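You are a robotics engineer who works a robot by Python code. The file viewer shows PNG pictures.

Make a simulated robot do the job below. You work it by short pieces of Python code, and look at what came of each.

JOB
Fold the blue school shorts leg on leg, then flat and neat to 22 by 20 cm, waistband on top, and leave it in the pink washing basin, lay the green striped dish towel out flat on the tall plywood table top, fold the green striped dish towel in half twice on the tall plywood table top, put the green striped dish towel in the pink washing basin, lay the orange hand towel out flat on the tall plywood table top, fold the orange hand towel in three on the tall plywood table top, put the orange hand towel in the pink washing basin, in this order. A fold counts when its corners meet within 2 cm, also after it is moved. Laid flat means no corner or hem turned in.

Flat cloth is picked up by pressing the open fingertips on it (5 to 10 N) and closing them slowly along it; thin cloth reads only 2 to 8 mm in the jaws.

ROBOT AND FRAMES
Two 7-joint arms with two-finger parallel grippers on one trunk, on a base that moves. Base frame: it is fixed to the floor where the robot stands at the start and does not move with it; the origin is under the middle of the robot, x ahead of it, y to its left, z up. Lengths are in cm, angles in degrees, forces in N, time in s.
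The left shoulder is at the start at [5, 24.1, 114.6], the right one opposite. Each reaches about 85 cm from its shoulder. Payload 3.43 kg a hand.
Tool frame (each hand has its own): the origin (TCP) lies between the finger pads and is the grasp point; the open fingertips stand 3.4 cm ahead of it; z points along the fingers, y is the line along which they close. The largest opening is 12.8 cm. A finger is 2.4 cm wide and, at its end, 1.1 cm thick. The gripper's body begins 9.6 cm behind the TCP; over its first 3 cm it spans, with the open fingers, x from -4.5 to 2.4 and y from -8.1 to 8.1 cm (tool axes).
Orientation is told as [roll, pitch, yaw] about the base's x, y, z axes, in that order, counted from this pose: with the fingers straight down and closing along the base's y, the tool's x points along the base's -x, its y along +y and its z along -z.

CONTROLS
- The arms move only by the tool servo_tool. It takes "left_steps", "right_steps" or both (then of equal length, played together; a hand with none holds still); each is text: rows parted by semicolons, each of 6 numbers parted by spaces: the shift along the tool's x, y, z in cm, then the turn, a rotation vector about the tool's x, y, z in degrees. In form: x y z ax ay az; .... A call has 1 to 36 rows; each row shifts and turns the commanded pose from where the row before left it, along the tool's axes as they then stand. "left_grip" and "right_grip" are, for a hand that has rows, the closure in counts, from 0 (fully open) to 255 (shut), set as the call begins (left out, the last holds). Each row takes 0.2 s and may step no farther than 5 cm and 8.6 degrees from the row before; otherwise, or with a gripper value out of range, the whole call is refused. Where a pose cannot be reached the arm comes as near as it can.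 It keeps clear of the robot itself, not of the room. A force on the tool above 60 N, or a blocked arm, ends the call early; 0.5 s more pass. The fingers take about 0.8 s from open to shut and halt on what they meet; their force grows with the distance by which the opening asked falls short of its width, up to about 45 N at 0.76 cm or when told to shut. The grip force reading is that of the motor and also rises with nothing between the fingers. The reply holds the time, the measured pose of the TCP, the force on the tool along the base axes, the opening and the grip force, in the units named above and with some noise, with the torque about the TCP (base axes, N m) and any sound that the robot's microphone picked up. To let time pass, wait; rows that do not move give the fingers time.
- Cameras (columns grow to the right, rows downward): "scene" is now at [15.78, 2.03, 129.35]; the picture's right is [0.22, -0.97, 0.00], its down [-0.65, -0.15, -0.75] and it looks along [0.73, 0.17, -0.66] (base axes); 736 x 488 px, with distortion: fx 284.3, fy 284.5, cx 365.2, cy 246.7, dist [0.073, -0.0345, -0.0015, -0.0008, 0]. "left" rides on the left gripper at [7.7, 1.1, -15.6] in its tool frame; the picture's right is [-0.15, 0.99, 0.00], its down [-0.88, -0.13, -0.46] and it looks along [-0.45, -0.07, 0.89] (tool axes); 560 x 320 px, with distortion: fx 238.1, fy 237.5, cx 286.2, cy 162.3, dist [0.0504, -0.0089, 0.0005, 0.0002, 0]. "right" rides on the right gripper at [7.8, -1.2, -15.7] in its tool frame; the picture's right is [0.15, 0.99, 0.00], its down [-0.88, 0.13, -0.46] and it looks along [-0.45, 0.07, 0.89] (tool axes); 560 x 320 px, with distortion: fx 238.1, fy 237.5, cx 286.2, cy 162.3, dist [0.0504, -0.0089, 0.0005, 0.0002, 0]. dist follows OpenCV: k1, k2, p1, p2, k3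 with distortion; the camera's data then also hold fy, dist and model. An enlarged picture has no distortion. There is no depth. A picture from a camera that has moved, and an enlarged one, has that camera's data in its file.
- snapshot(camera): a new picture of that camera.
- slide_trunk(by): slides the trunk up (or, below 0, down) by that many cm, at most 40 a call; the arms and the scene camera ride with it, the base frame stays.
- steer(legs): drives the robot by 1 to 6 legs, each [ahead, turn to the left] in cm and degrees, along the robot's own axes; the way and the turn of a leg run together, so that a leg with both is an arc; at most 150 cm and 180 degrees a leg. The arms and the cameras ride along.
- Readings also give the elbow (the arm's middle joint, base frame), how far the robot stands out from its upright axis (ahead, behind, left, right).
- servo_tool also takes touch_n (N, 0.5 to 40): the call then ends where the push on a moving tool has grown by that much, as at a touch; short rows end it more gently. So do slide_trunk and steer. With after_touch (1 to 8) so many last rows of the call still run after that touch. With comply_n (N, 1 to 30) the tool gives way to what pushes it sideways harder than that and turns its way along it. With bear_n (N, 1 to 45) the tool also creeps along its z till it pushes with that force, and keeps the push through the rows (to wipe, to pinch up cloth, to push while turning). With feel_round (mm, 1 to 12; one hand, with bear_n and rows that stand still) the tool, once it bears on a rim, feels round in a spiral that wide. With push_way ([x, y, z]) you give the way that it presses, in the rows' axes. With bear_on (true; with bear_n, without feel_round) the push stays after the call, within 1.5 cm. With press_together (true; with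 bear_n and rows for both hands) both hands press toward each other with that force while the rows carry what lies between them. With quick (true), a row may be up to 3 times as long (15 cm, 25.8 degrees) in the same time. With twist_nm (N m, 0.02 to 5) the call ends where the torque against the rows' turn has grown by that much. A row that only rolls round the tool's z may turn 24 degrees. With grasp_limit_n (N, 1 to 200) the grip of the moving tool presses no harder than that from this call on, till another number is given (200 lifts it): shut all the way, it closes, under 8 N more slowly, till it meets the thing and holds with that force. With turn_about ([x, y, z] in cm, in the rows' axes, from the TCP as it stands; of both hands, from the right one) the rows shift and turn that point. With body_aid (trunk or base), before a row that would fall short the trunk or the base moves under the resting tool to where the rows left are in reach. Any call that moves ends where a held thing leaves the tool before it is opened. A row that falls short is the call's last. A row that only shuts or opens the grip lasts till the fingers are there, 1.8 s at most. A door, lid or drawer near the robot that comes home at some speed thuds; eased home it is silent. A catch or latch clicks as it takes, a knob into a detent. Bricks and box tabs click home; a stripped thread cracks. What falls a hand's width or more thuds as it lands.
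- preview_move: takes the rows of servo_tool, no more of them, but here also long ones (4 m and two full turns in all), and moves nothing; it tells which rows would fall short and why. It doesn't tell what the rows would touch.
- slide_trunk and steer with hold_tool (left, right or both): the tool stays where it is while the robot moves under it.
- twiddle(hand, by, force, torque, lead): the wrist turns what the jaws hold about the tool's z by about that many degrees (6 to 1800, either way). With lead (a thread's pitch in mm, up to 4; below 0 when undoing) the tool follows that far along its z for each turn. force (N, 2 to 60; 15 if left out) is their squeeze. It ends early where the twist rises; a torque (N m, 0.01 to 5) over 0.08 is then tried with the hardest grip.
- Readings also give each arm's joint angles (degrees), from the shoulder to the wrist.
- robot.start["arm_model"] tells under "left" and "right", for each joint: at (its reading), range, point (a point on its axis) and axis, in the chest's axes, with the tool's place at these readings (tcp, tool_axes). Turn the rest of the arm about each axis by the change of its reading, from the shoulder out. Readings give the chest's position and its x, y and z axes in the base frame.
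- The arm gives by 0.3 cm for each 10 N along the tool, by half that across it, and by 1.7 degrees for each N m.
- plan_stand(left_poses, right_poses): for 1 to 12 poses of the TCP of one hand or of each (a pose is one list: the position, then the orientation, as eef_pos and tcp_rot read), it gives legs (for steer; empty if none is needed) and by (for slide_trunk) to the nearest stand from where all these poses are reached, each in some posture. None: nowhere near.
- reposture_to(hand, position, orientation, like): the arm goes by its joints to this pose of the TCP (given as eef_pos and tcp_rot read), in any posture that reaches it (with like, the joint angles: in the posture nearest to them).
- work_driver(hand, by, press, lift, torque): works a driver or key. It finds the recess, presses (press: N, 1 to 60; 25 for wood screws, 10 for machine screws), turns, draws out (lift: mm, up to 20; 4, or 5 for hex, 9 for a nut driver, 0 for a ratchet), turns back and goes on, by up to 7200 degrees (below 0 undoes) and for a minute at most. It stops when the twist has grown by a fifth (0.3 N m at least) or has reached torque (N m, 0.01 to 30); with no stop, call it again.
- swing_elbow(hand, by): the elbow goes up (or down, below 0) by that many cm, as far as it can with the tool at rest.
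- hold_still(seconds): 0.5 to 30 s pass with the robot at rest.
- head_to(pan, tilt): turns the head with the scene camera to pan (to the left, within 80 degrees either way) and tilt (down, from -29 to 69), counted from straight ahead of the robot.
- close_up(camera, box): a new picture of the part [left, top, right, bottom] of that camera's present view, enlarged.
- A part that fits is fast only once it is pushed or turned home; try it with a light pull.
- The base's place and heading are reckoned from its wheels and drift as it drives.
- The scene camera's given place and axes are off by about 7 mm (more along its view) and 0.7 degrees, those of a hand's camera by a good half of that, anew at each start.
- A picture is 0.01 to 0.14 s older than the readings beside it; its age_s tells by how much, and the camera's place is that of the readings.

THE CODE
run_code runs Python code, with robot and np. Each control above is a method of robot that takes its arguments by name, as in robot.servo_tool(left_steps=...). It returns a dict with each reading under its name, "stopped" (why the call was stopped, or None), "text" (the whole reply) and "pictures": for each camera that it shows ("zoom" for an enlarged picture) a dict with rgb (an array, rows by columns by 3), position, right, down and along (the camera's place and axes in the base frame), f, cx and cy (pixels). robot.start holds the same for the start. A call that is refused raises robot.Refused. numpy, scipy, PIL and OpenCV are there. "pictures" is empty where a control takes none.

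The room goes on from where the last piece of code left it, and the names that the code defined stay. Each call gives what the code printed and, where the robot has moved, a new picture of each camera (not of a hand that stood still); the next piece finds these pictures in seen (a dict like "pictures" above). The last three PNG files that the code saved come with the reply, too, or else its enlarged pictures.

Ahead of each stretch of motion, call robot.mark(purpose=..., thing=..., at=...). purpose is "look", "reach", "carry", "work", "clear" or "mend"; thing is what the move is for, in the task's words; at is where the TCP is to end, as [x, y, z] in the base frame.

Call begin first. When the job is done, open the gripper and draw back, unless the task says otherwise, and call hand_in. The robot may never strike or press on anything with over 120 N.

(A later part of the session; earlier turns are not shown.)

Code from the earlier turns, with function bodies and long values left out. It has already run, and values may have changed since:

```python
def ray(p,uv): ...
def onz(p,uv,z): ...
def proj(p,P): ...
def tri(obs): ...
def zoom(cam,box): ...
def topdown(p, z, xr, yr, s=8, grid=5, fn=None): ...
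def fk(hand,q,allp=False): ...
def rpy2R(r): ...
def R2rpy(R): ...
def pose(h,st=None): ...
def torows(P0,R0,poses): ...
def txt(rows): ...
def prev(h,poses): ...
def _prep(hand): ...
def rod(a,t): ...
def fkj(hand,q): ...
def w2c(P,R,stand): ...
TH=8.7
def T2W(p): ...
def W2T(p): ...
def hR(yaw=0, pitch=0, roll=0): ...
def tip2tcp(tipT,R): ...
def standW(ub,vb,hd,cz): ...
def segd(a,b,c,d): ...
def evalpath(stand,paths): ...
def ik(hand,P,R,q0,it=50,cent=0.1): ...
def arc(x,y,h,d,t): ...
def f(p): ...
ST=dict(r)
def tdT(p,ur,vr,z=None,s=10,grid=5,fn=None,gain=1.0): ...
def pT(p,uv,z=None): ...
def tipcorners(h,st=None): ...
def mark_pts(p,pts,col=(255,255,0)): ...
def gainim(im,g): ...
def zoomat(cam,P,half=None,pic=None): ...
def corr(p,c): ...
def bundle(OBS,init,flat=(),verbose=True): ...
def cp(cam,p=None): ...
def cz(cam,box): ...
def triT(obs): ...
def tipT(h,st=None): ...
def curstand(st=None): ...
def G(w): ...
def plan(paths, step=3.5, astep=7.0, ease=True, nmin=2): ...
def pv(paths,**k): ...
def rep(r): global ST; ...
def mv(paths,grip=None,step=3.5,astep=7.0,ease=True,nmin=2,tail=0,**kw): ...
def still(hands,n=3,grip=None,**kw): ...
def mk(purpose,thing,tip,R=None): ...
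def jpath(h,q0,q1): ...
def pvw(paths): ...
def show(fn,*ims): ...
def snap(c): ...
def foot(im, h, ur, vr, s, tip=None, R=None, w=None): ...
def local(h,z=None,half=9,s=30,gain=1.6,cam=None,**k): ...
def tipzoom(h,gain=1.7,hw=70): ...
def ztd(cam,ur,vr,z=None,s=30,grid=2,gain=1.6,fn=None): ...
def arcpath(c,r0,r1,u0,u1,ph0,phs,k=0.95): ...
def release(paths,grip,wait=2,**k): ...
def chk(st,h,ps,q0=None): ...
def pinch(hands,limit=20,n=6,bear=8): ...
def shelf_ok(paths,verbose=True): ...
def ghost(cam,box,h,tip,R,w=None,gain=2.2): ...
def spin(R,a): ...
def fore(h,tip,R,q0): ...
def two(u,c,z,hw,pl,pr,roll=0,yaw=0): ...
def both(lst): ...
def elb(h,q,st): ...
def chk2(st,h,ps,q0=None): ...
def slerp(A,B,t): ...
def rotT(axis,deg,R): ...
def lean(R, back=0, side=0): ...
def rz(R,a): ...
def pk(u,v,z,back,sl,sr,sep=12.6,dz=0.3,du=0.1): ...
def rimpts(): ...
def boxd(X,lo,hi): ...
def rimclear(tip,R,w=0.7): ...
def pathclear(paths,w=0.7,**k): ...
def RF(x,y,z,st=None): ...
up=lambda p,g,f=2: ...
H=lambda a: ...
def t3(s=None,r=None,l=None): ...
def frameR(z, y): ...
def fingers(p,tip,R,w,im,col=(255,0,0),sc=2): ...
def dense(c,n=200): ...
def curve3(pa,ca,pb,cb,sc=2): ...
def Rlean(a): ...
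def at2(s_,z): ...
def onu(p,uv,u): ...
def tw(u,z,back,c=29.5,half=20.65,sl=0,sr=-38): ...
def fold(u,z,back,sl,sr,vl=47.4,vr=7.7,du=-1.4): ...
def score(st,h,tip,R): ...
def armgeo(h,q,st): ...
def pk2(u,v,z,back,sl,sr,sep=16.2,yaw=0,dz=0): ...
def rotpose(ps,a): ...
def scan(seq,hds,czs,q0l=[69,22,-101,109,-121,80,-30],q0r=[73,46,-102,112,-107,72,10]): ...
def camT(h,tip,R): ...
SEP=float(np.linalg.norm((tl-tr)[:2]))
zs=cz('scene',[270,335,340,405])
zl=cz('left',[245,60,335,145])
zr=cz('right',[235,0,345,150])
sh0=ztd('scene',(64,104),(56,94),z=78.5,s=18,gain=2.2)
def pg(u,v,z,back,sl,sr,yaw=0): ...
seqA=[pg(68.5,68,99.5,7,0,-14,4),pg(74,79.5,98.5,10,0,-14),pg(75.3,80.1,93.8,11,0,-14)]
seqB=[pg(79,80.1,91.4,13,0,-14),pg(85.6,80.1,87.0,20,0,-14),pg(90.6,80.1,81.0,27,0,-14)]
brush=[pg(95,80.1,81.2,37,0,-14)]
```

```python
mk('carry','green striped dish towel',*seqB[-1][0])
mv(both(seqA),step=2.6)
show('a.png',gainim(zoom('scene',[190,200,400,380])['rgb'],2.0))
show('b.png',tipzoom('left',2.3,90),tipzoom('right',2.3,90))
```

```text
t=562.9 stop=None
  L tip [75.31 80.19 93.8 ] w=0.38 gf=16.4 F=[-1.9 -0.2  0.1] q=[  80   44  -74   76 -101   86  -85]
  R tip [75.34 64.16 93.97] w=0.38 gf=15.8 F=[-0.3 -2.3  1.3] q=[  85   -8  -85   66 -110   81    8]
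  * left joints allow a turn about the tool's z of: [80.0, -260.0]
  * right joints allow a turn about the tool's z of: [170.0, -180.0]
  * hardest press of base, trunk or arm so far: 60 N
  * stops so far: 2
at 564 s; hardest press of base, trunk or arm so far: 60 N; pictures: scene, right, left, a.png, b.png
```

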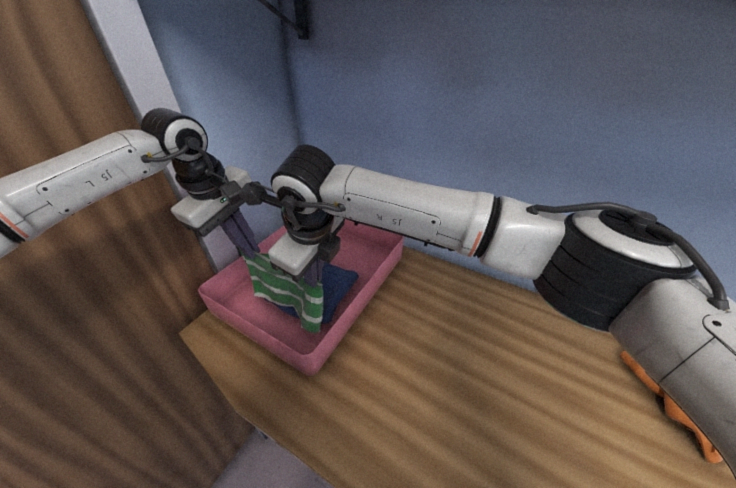

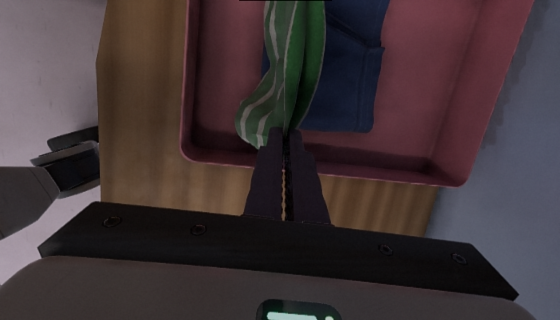

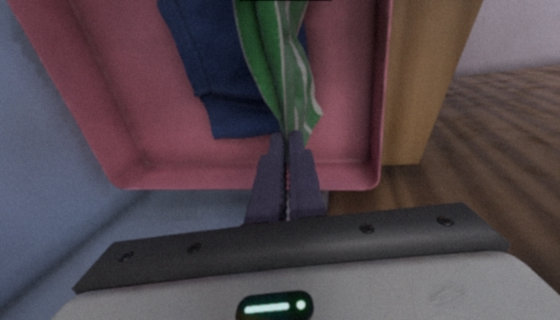

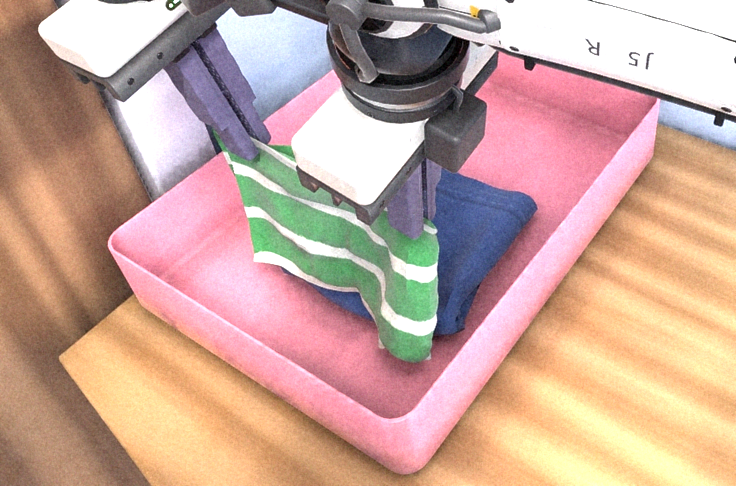

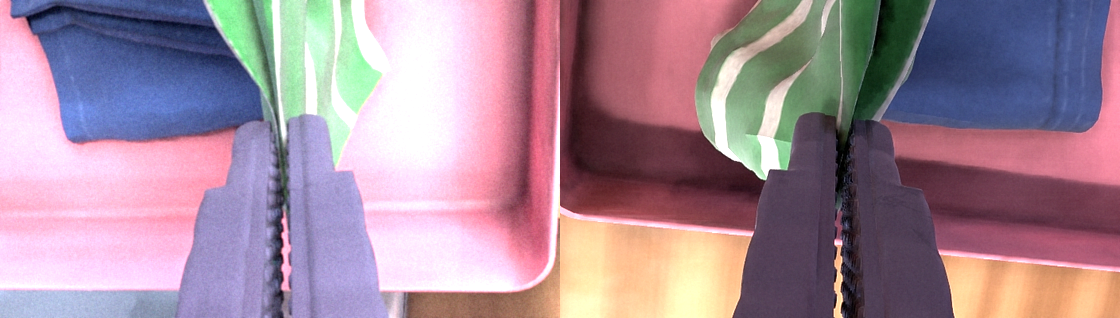

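```python
mv(both(seqB),step=1.5)
show('a.png',gainim(zoom('scene',[230,220,380,350])['rgb'],1.8))
show('b.png',ztd('left',(70,98),(66,90),z=79,s=26,gain=2.0),ztd('right',(70,98),(58,80),z=79,s=26,gain=2.2))
```

```text
t=567.6 stop=None
  L tip [90.57 79.94 81.04] w=0.38 gf=16.6 F=[-2.9  0.5  1.2] q=[  70   19  -72   34 -103   54 -104]
  R tip [90.62 64.02 81.24] w=0.38 gf=15.6 F=[ 0.4 -3.1  0.7] q=[  74  -14  -96   35 -123   57   -7]
  * left joints allow a turn about the tool's z of: [60.0, -280.0]
  * right joints allow a turn about the tool's z of: [180.0, -160.0]
  * hardest press of base, trunk or arm so far: 60 N
  * stops so far: 2
at 568 s; hardest press of base, trunk or arm so far: 60 N; pictures: scene, right, left, a.png, b.png
```

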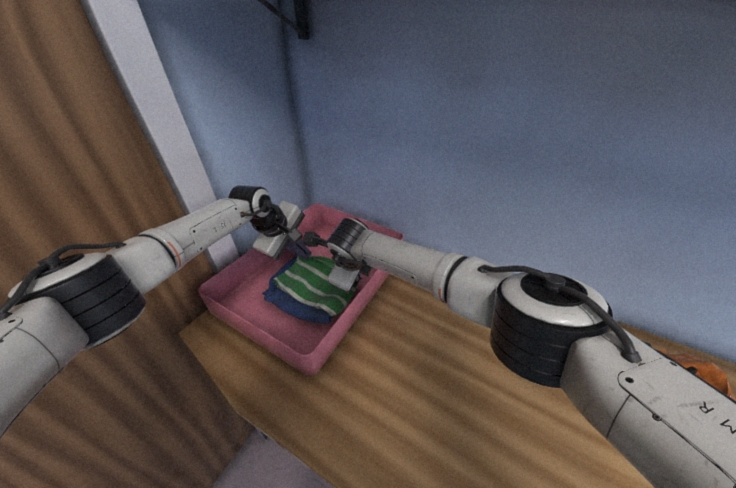

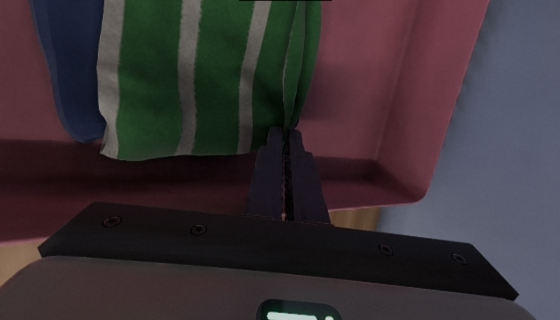

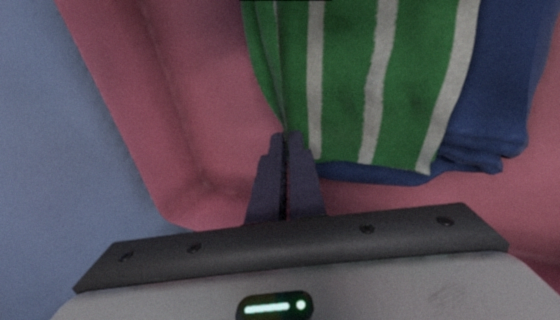

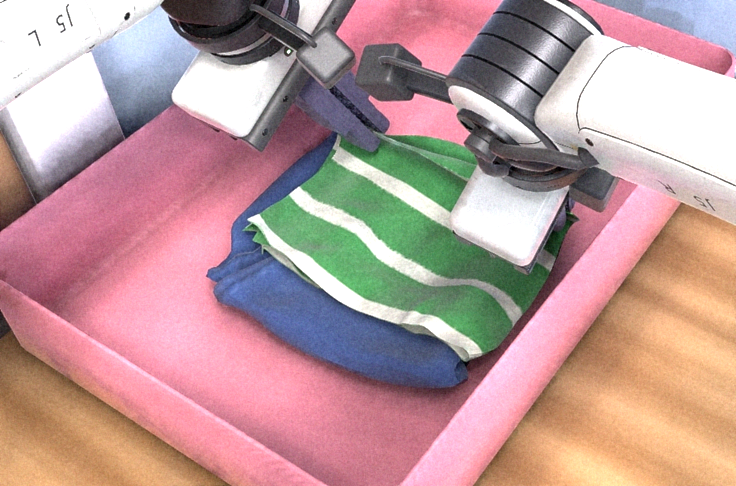

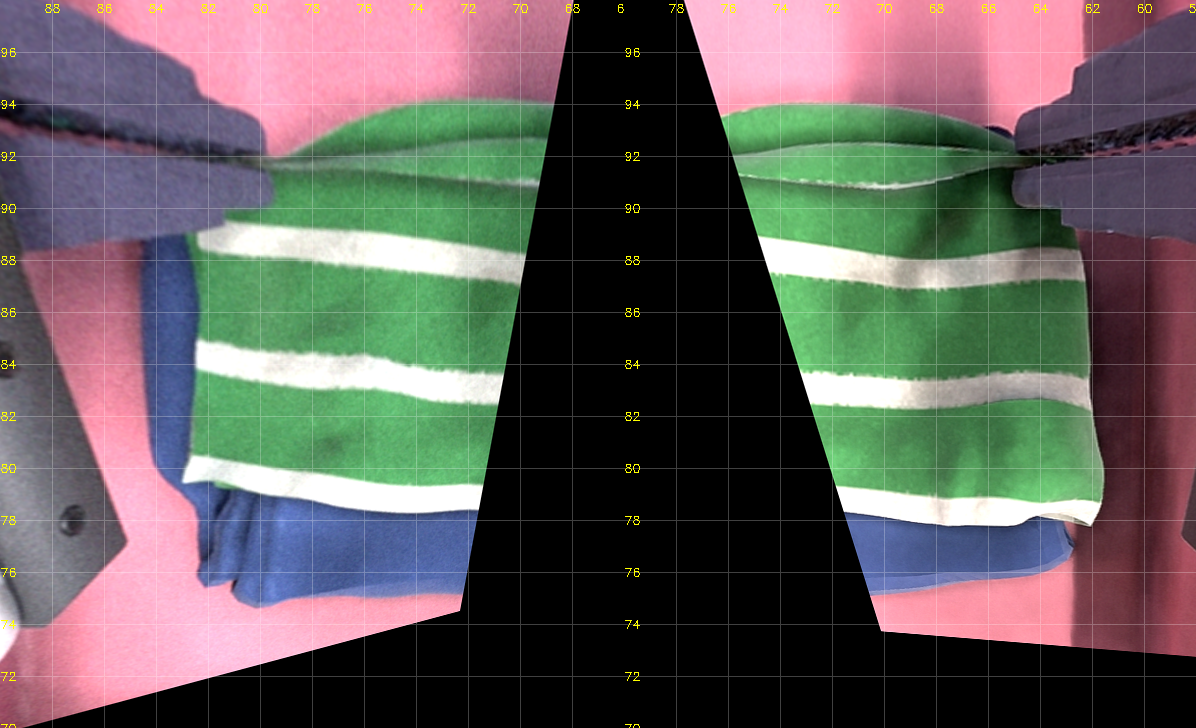

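```python
zs=cz('scene',[268,266,304,294]);zl=cz('left',[405,135,465,185])
show('a.png',gainim(zs['rgb'],2.0),gainim(zl['rgb'],2.0))
show('b.png',gainim(zoom('scene',[285,280,345,325])['rgb'],1.9))
print(W2T(zs['position']),W2T(zl['position']))
```

```text
[ 47.61058996  36.79944852 135.85069209] [80.65510154 71.93963814 98.11180055]
at 568 s; hardest press of base, trunk or arm so far: 60 N; pictures: a.png, b.png
```

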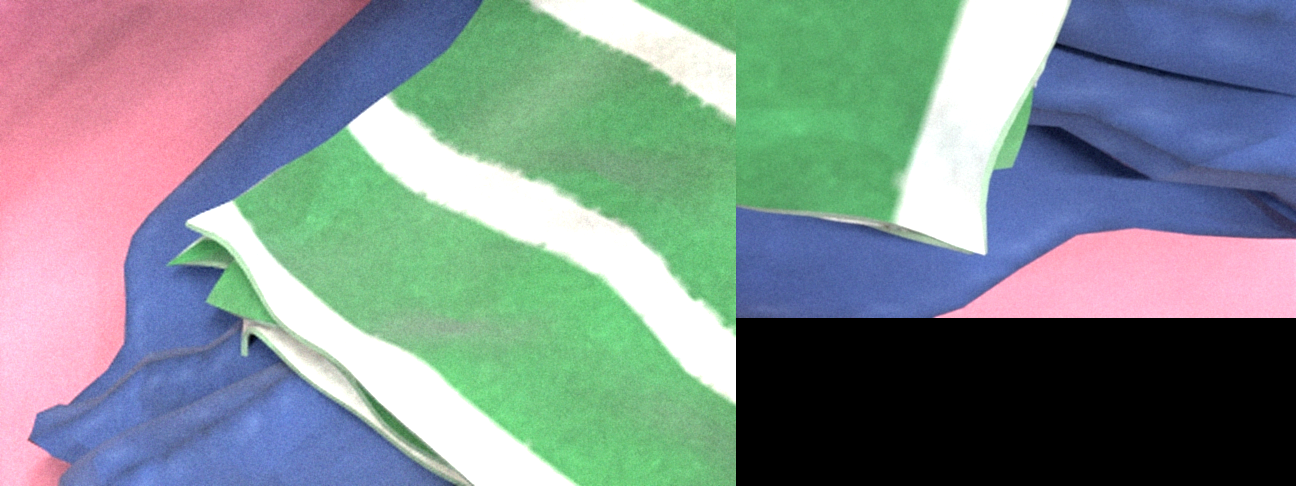

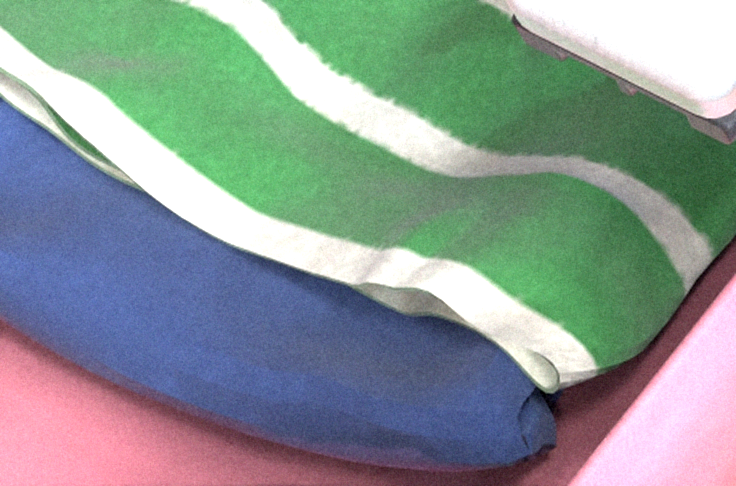

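```python
print('top',triT([(zs,(187,222)),(zl,(986-736,254))]))
print('third',triT([(zs,(207,301)),(zl,(1013-736,167))]))
for nm,px in (('second',(167,266)),('bottom',(245,355)),('bottom bend',(245,322))):
    print(nm,[pT(zs,px,z) for z in (77.5,78,78.5,79,79.5)])
```

```text
top (array([79.52, 82.03, 80.62]), array([0.01, 0.01]))
third (array([79.26, 81.78, 78.89]), array([0.02, 0.02]))
second [array([[80.3 , 84.11, 77.5 ]]), array([[80.02, 83.7 , 78.  ]]), array([[79.74, 83.3 , 78.5 ]]), array([[79.46, 82.89, 79.  ]]), array([[79.18, 82.49, 79.5 ]])]
bottom [array([[79.4 , 81.32, 77.5 ]]), array([[79.12, 80.94, 78.  ]]), array([[78.85, 80.56, 78.5 ]]), array([[78.58, 80.18, 79.  ]]), array([[78.31, 79.8 , 79.5 ]])]
bottom bend [array([[80.  , 81.88, 77.5 ]]), array([[79.72, 81.49, 78.  ]]), array([[79.44, 81.11, 78.5 ]]), array([[79.17, 80.72, 79.  ]]), array([[78.89, 80.33, 79.5 ]])]
at 568 s; hardest press of base, trunk or arm so far: 60 N; pictures: none, as the robot has not moved
```

```python
mk('clear','green striped dish towel',(93.5,80,82),seqB[-1][0][1])
mv(both([pg(90.9,80.1,80.5,27,0,-14)]),step=1,ease=False)
P=both([pg(92.0,80.1,81.3,29,0,-14),pg(93.8,80.1,81.6,34,0,-14)]);print(pv(P))
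release(P,{'left':3.6,'right':3.6},wait=1,step=0.9,astep=4)
show('a.png',gainim(zoom('scene',[230,220,380,350])['rgb'],1.8))
show('b.png',tipzoom('left',2.0,80),tipzoom('right',2.2,80))
```

```text
t=568.8 stop=None
  L tip [90.91 80.13 80.46] w=0.38 gf=16.3 F=[-2.6  0.9  0.2] q=[  70   17  -71   30 -103   53 -107]
  R tip [90.8  64.15 80.71] w=0.38 gf=15.3 F=[ 0.9 -2.7  0.5] q=[  73  -16  -96   31 -123   56   -8]
  * left joints allow a turn about the tool's z of: [60.0, -280.0]
  * right joints allow a turn about the tool's z of: [140.0, -160.0]
  * hardest press of base, trunk or arm so far: 60 N
  * stops so far: 2
3 rows: every row is in reach
t=571.2 stop=None
  L tip [93.83 80.08 81.66] w=3.58 gf=0.0 F=[-0.5  0.3  2.3] q=[  69   16  -69   28 -101   46 -110]
  R tip [93.83 64.16 81.8 ] w=3.58 gf=0.0 F=[-0.1 -2.3  0.9] q=[  73  -17 -100   28 -128   53   -6]
  * left joints allow a turn about the tool's z of: [60.0, -280.0]
  * right joints allow a turn about the tool's z of: [90.0, -90.0]
  * hardest press of base, trunk or arm so far: 60 N
  * stops so far: 2
at 571 s; hardest press of base, trunk or arm so far: 60 N; pictures: scene, right, left, a.png, b.png
```

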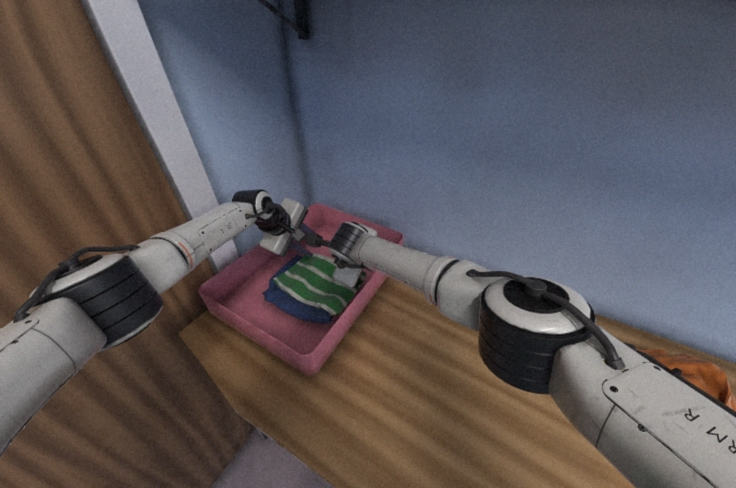

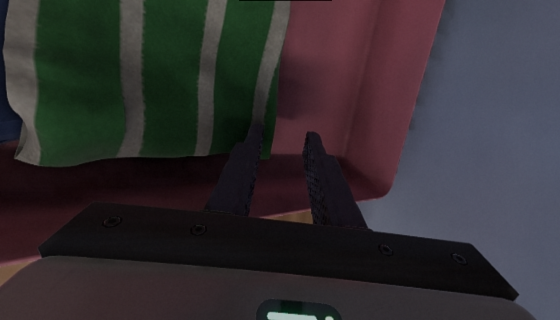

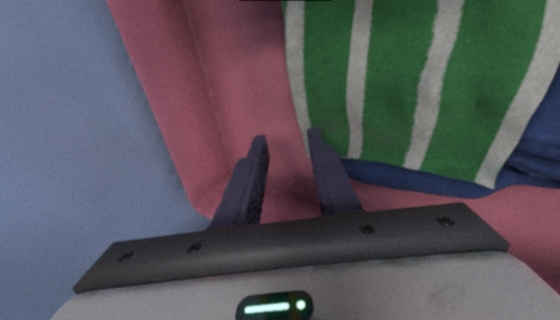

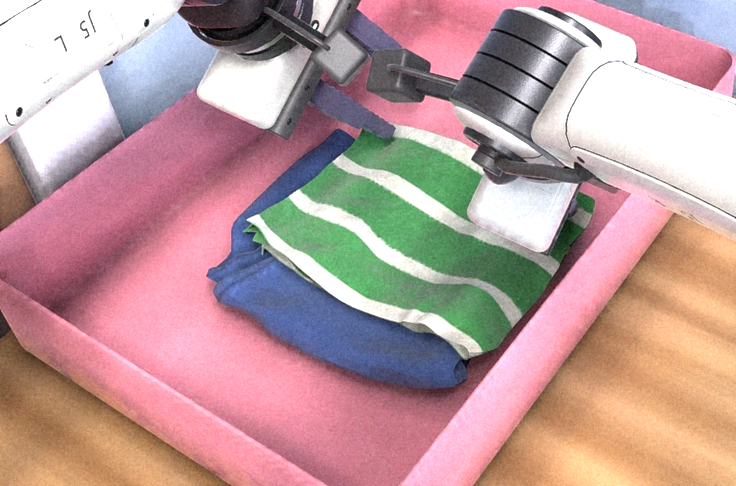

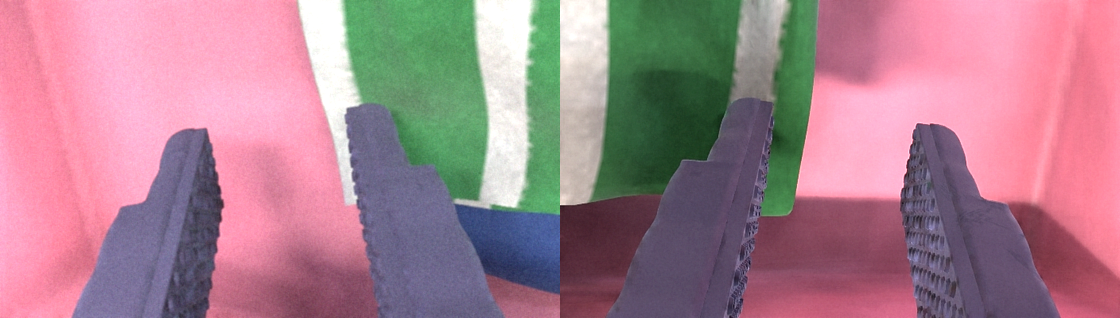

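```python
Rp=lean(hR(90),12,2)
Rr=lean(hR(-90),14,-16)
mk('work','green striped dish towel',(80.8,81.3,78.6),Rp)
mv(both([pg(92.3,80.1,85,33,0,-14)]),step=2.5,ease=False)
P={'left':[((86,80.8,86),lean(hR(90),22,1)),((80.8,81.3,82.0),Rp)],'right':[((86,61,90),lean(hR(-90),24,-15)),((78,55,93),Rr)]}
print(pv(P),pathclear(P,w=3.6))
mv(P,grip={'left':0.5},step=3)
show('a.png',gainim(zoom('scene',[250,225,370,335])['rgb'],1.8))
show('b.png',local('left',half=6,s=50,z=79.5,gain=2.0),ztd('right',(72,98),(58,88),z=79.3,s=22,gain=2.2))
```

```text
t=572.0 stop=None
  L tip [92.21 80.09 84.96] w=3.58 gf=0.0 F=[-1.9 -0.3  0.7] q=[  70   24  -72   43 -104   51 -100]
  R tip [92.39 64.08 85.27] w=3.58 gf=0.1 F=[ 0.4 -3.3  0.7] q=[  78  -12  -99   42 -127   60   -1]
  * left joints allow a turn about the tool's z of: [70.0, -280.0]
  * right joints allow a turn about the tool's z of: [180.0, -170.0]
  * hardest press of base, trunk or arm so far: 60 N
  * stops so far: 2
7 rows: every row is in reach {'left': [np.float64(10.8), np.float64(10.5), np.float64(10.3), np.float64(10.1), np.float64(9.9), np.float64(9.6), np.float64(9.4)], 'right': [np.float64(3.5), np.float64(3.6), np.float64(4.6), np.float64(5.8), np.float64(7.3), np.float64(8.7), np.float64(9.3)]}
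t=574.0 stop=None
  L tip [80.84 81.33 81.99] w=0.57 gf=0.1 F=[-1.7  1.2  0.5] q=[  72   30  -76   48 -101   72  -99]
  R tip [77.91 55.02 93.03] w=3.58 gf=0.0 F=[-0.4 -1.1  0.4] q=[  85   11  -88   92 -113   80   15]
  * left joints allow a turn about the tool's z of: [70.0, -270.0]
  * right joints allow a turn about the tool's z of: [190.0, -190.0]
  * hardest press of base, trunk or arm so far: 60 N
  * stops so far: 2
at 574 s; hardest press of base, trunk or arm so far: 60 N; pictures: scene, right, left, a.png, b.png
```

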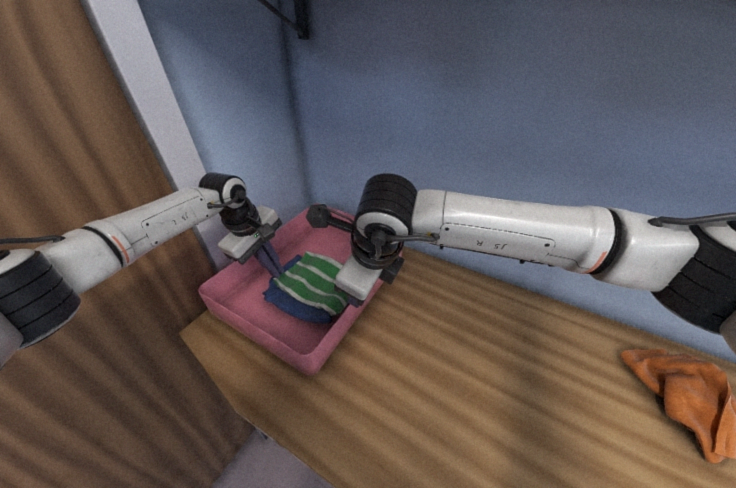

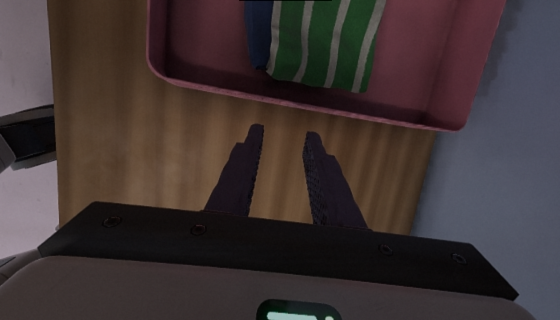

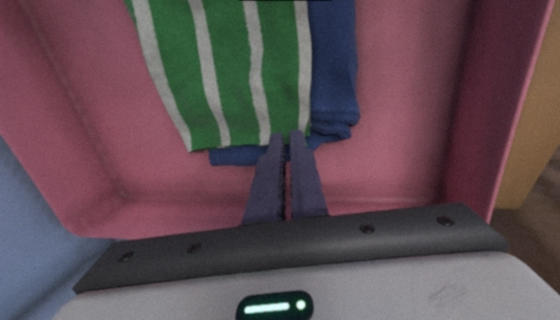

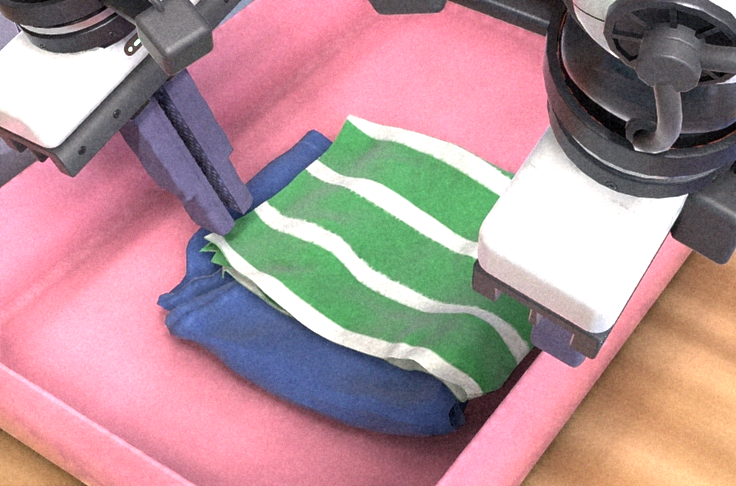

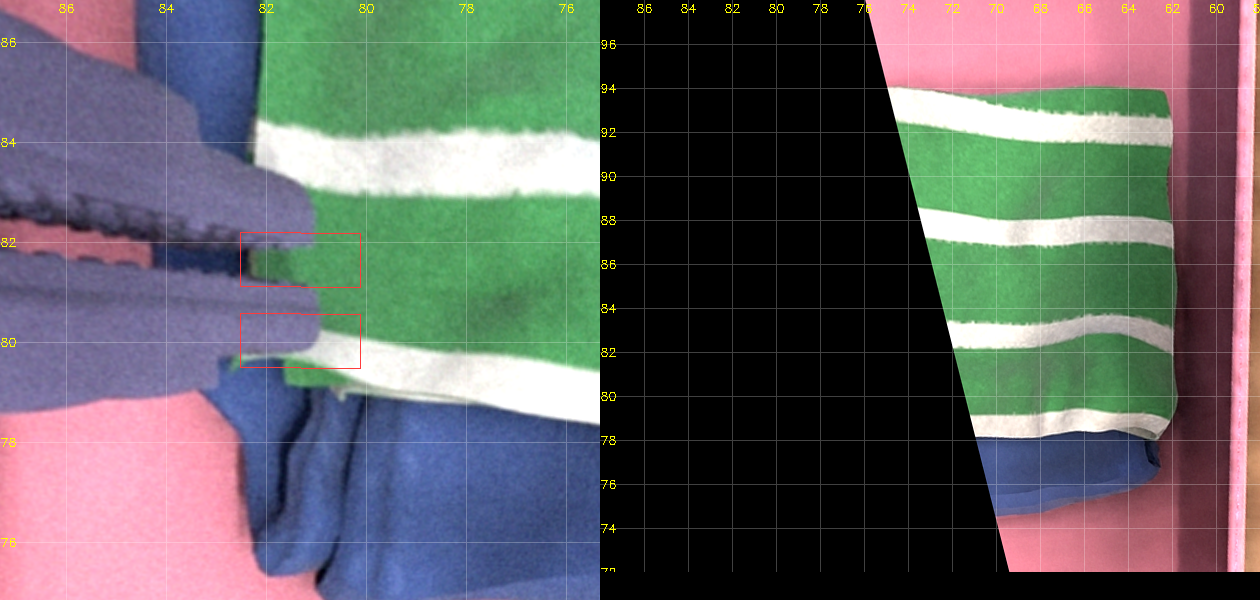

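```python
zs=cz('scene',[272,274,296,294]);zl=cz('left',[295,108,335,150])
show('a.png',gainim(zs['rgb'],2.0),gainim(zl['rgb'],2.0));print(W2T(zl['position']))
```

```text
[ 75.60033674  73.966442   101.27366252]
at 574 s; hardest press of base, trunk or arm so far: 60 N; pictures: a.png
```

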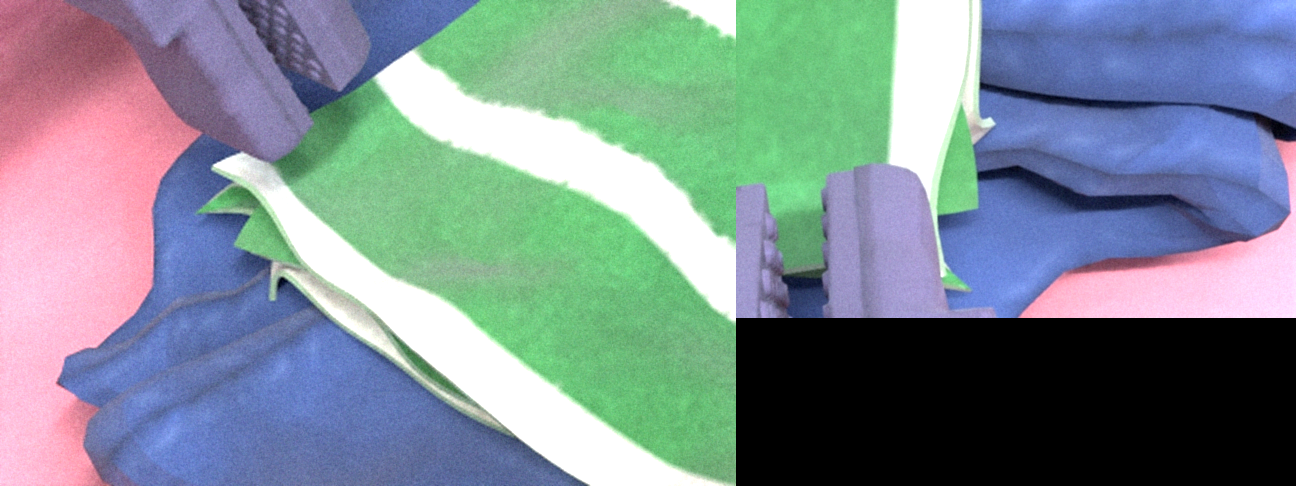

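```python
for nm,a,b in (('top',(213,166),(944,276)),('second',(197,212),(971,291)),('third',(235,245),(977,209)),('bottom',(273,298),(993,122)),('bend',(277,264),(975,141)),('shorts ridge',(200,300),(1080,196))):
    print(nm,triT([(zs,a),(zl,(b[0]-736,b[1]))]))
```

```text
top (array([79.5 , 82.08, 80.6 ]), array([0.03, 0.03]))
second (array([79.51, 82.99, 78.84]), array([0.05, 0.05]))
third (array([79.3 , 81.87, 78.77]), array([0.04, 0.04]))
bottom (array([79.07, 80.91, 78.1 ]), array([0.04, 0.04]))
bend (array([79.25, 80.87, 78.85]), array([0.1, 0.1]))
shorts ridge (array([78.05, 81.78, 78.56]), array([0.16, 0.16]))
at 574 s; hardest press of base, trunk or arm so far: 60 N; pictures: none, as the robot has not moved
```

```python
Rp=lean(hR(90),6,0)
mk('mend','green striped dish towel',(77.35,81.9,77.4),Rp)
P={'left':[((77.6,81.8,81.7),Rp),((77.35,81.9,79.2),Rp)]};print(pv(P),pathclear(P))
mv(P,step=1.8)
mv({'left':[((77.35,81.9,77.1),Rp)]},step=0.5,ease=False,touch_n=5)
zs=cz('scene',[268,270,300,298]);zl=cz('left',[245,105,305,160])
show('a.png',gainim(zs['rgb'],2.0),gainim(zl['rgb'],2.0))
```

```text
3 rows: every row is in reach {'left': [np.float64(9.1), np.float64(8.5), np.float64(7.7)]}
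t=575.5 stop=None
  L tip [77.37 81.94 79.14] w=0.57 gf=0.1 F=[-2.2  0.5  0.6] q=[  70   31  -78   50 -103   74  -97]
  R tip [77.93 55.06 93.05] w=3.58 gf=0.1 F=[-0.3 -1.6  0.2] q=[  85   11  -88   92 -112   80   15]
  * left joints allow a turn about the tool's z of: [70.0, -270.0]
  * hardest press of base, trunk or arm so far: 60 N
  * stops so far: 2
t=577.7 stop=None
  L tip [77.38 81.86 77.19] w=0.45 gf=0.1 F=[-0.2  0.8  1.3] q=[  69   29  -79   47 -103   72  -98]
  R tip [77.93 55.05 93.05] w=3.58 gf=0.1 F=[-0.4 -1.7  0.2] q=[  85   11  -88   92 -112   80   15]
  * left joints allow a turn about the tool's z of: [70.0, -270.0]
  * hardest press of base, trunk or arm so far: 60 N
  * stops so far: 2
at 578 s; hardest press of base, trunk or arm so far: 60 N; pictures: scene, left, a.png
```

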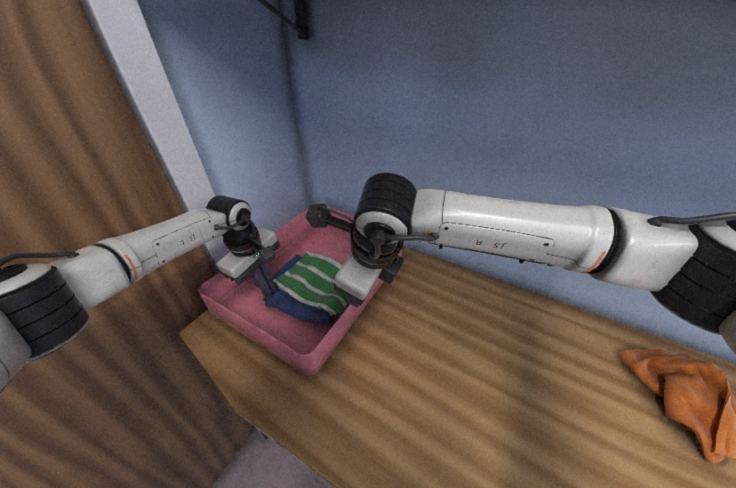

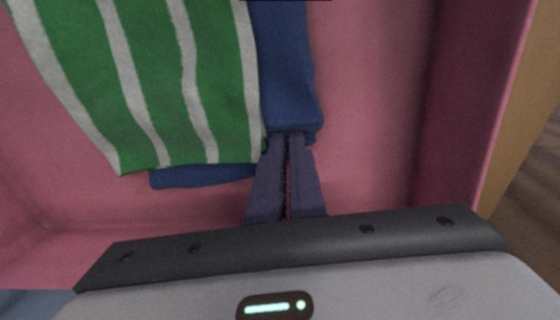

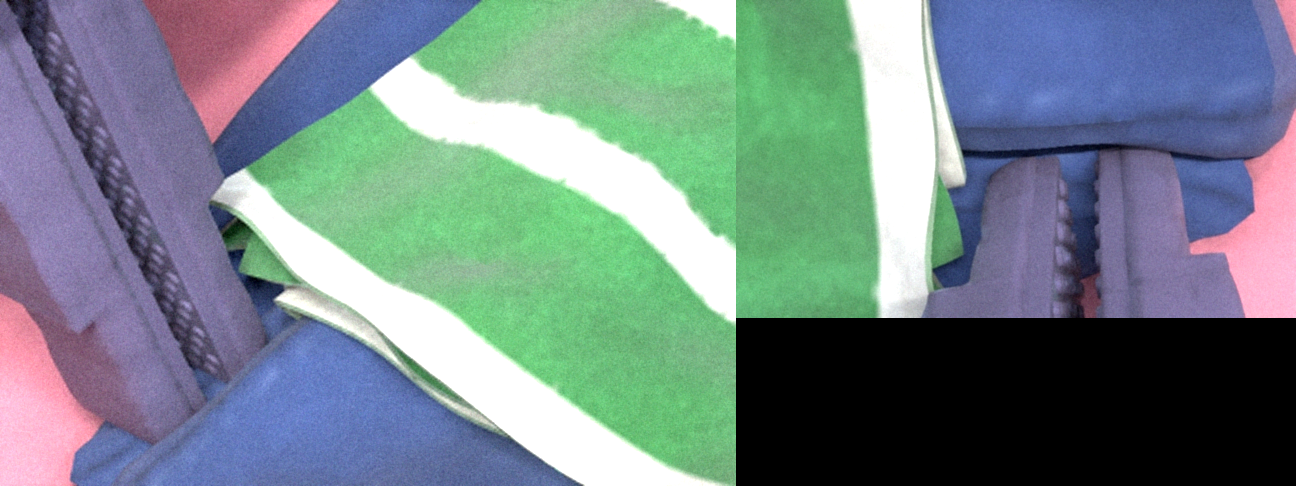

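```python
print('bottom',triT([(zs,(277,302)),(zl,(964-736,185))]),'third',triT([(zs,(240,273)),(zl,(961-736,255))]))
mv({'left':[((77.1,81.9,80.0),Rp),((77.5,81.8,82.6),Rp),((80.6,81.4,82.2),Rp)]},step=1.8)
zs=cz('scene',[272,274,296,294]);zl=cz('left',[290,108,335,150])
show('a.png',gainim(zs['rgb'],2.0),gainim(zl['rgb'],2.0))
```

```text
bottom (array([78.95, 80.64, 78.27]), array([0.04, 0.04])) third (array([79.23, 81.81, 78.12]), array([0.02, 0.02]))
t=579.3 stop=None
  L tip [80.61 81.37 82.13] w=0.47 gf=0.1 F=[-1.4 -0.3  0. ] q=[  75   23  -78   39 -102   77 -100]
  R tip [77.94 55.06 93.05] w=3.58 gf=0.0 F=[-0.2 -1.6  0.2] q=[  85   11  -88   92 -113   80   15]
  * left joints allow a turn about the tool's z of: [70.0, -270.0]
  * hardest press of base, trunk or arm so far: 60 N
  * stops so far: 2
at 579 s; hardest press of base, trunk or arm so far: 60 N; pictures: scene, left, a.png
```

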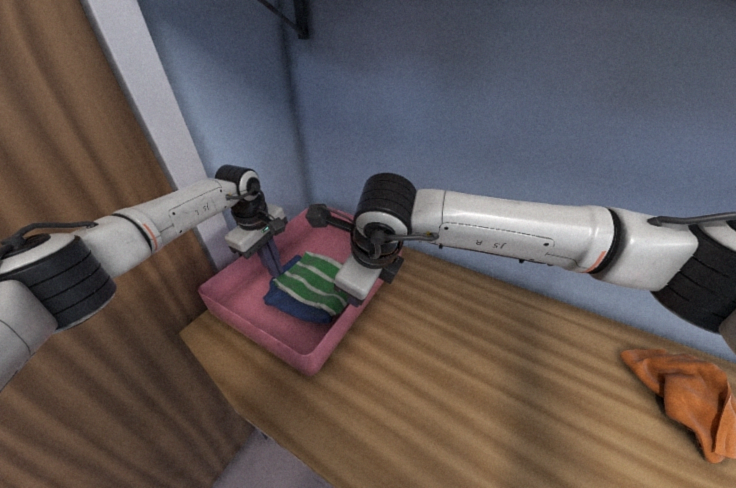

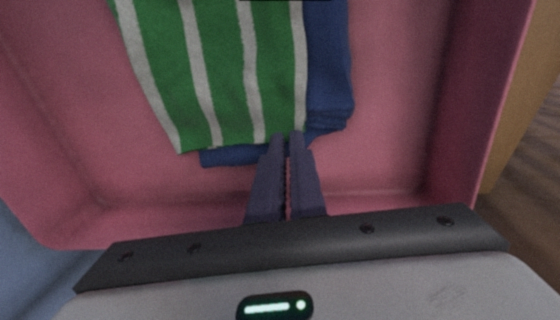

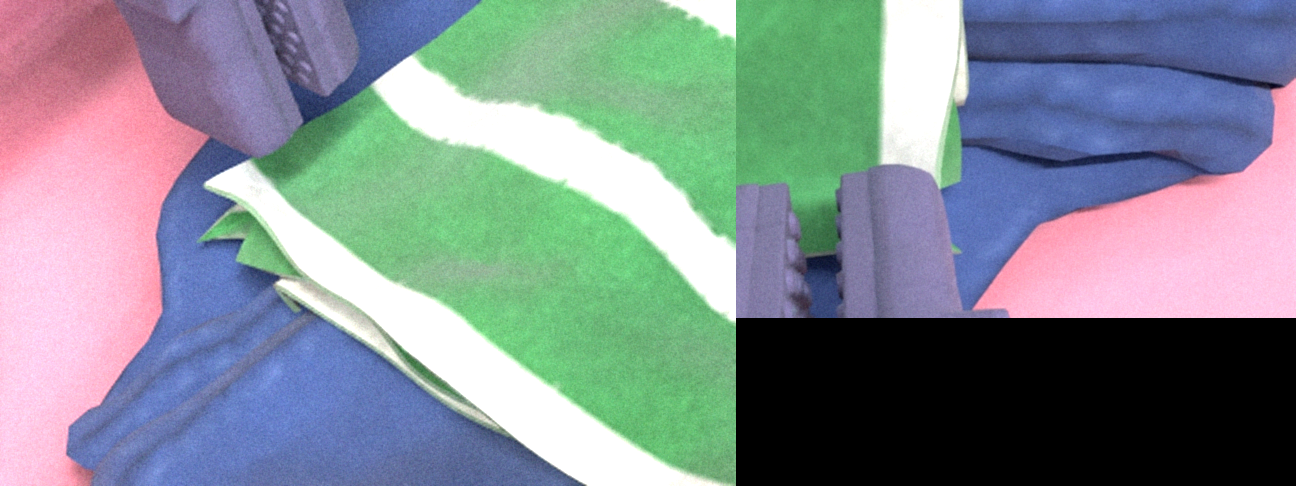

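```python
for nm,a,b in (('second',(198,241),(961,252)),('third',(236,262),(960,181)),('bend',(278,287),(963,105))):
    print(nm,triT([(zs,a),(zl,(b[0]-736,b[1]))]))
print([pT(zs,(298,310),z) for z in (77.6,77.9,78.2)])
zs3=cz('scene',[275,265,355,325]);zr3=cz('right',[235,0,345,100])
show('a.png',gainim(zs3['rgb'],1.9),gainim(zr3['rgb'],2.4))
```

```text
second (array([79.31, 82.92, 78.28]), array([0.03, 0.03]))
third (array([79.21, 81.82, 78.44]), array([0.02, 0.02]))
bend (array([79.07, 80.71, 78.53]), array([0.06, 0.06]))
[array([[79.38, 80.66, 77.6 ]]), array([[79.22, 80.44, 77.9 ]]), array([[79.05, 80.21, 78.2 ]])]
at 579 s; hardest press of base, trunk or arm so far: 60 N; pictures: a.png
```

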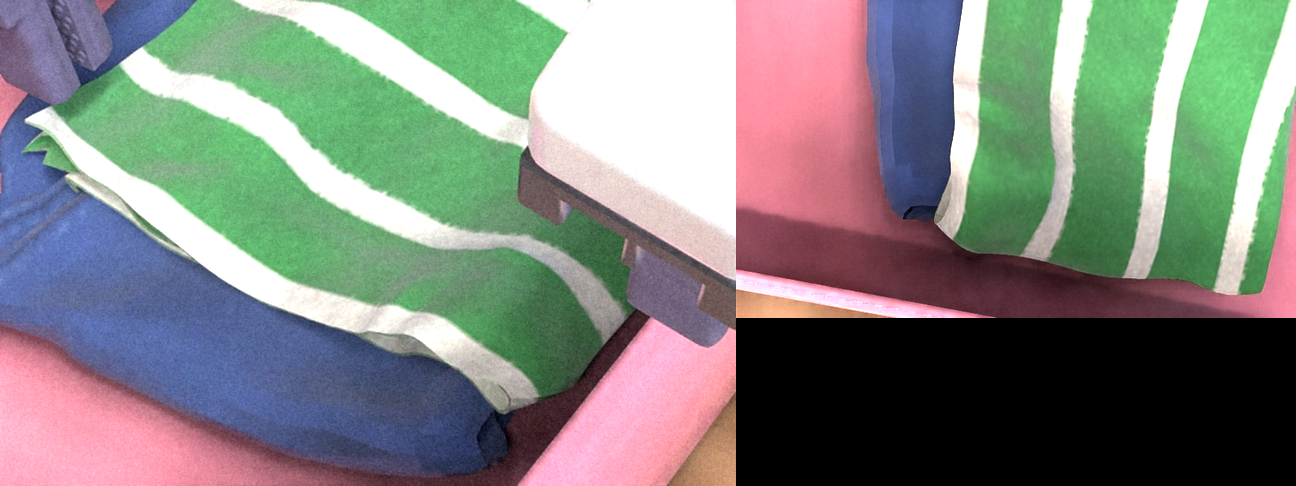

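```python
_=curve3(zs3,[(200,262),(260,300),(320,322),(372,333),(415,338),(460,362)],zr3,[(963-736,0),(957-736,40),(953-736,85),(954-736,125),(950-736,175),(945-736,200)],sc=1)
_=curve3(zs3,[(300,180),(380,228),(450,249),(500,248),(550,275),(585,320)],zr3,[(1062-736,0),(1056-736,50),(1050-736,105),(1054-736,160),(1050-736,215),(1025-736,256)],sc=1)
```

```text
(200, 262) [76.85 70.63 82.85] [1.28 1.28]
(260, 300) [77.96 71.16 79.58] [0.35 0.35]
(320, 322) [78.04 69.37 79.68] [0.01 0.01]
(372, 333) [77.94 67.24 80.68] [0. 0.]
(415, 338) [78.01 65.65 81.43] [0.01 0.01]
(460, 362) [78.12 64.19 81.15] [0.01 0.01]
(300, 180) [81.13 71.46 81.7 ] [0.62 0.62]
(380, 228) [82.35 70.51 78.79] [0.01 0.01]
(450, 249) [82.2  67.6  79.73] [0.02 0.02]
(500, 248) [82.27 65.73 80.86] [0.01 0.01]
(550, 275) [82.75 64.32 79.94] [0.02 0.02]
(585, 320) [83.57 63.73 77.2 ] [0. 0.]
at 579 s; hardest press of base, trunk or arm so far: 60 N; pictures: none, as the robot has not moved
```

```python
Rp=lean(hR(90),5,0)
P={'left':[((80.7,73,82.3),Rp),((80.7,70.6,80.5),Rp),((80.7,70.5,78.2),Rp)],'right':[((77,51,94),Rr),((76.5,49.5,94.5),Rr),((76.2,49,94.7),Rr)]}
print(pv(P))
mk('mend','green striped dish towel',(80.7,68.3,78.2),Rp)
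mv(P,step=1.8)
a=gainim(zoom('scene',[262,265,345,325])['rgb'],1.9)
mv({'left':[((80.7,68.4,78.2),Rp)]},step=0.6)
show('a.png',a,gainim(zoom('scene',[262,265,345,325])['rgb'],1.9))
zs=cz('scene',[272,274,296,294]);show('b.png',gainim(zs['rgb'],2.0),up(snap('left'),2.0,1))
```

```text
5 rows: every row is in reach
t=581.6 stop=None
  L tip [80.62 70.5  78.18] w=0.47 gf=0.1 F=[-2.8 -0.2  2. ] q=[  70   22  -82   57 -107   75  -80]
  R tip [76.17 48.96 94.64] w=3.58 gf=0.1 F=[ 0.5 -2.8 -0.7] q=[  85   22  -86  108 -113   83   20]
  * left joints allow a turn about the tool's z of: [90.0, -260.0]
  * right joints allow a turn about the tool's z of: [170.0, -200.0]
  * hardest press of base, trunk or arm so far: 60 N
  * stops so far: 2
t=583.3 stop=None
  L tip [80.71 68.46 78.21] w=0.47 gf=0.0 F=[-0.1  2.6  0.6] q=[  70   21  -82   58 -108   76  -77]
  R tip [76.19 49.   94.63] w=3.58 gf=0.1 F=[ 0.3 -2.3 -1.2] q=[  85   22  -86  108 -113   83   20]
  * left joints allow a turn about the tool's z of: [90.0, -260.0]
  * hardest press of base, trunk or arm so far: 60 N
  * stops so far: 2
at 583 s; hardest press of base, trunk or arm so far: 60 N; pictures: scene, right, left, a.png, b.png
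```

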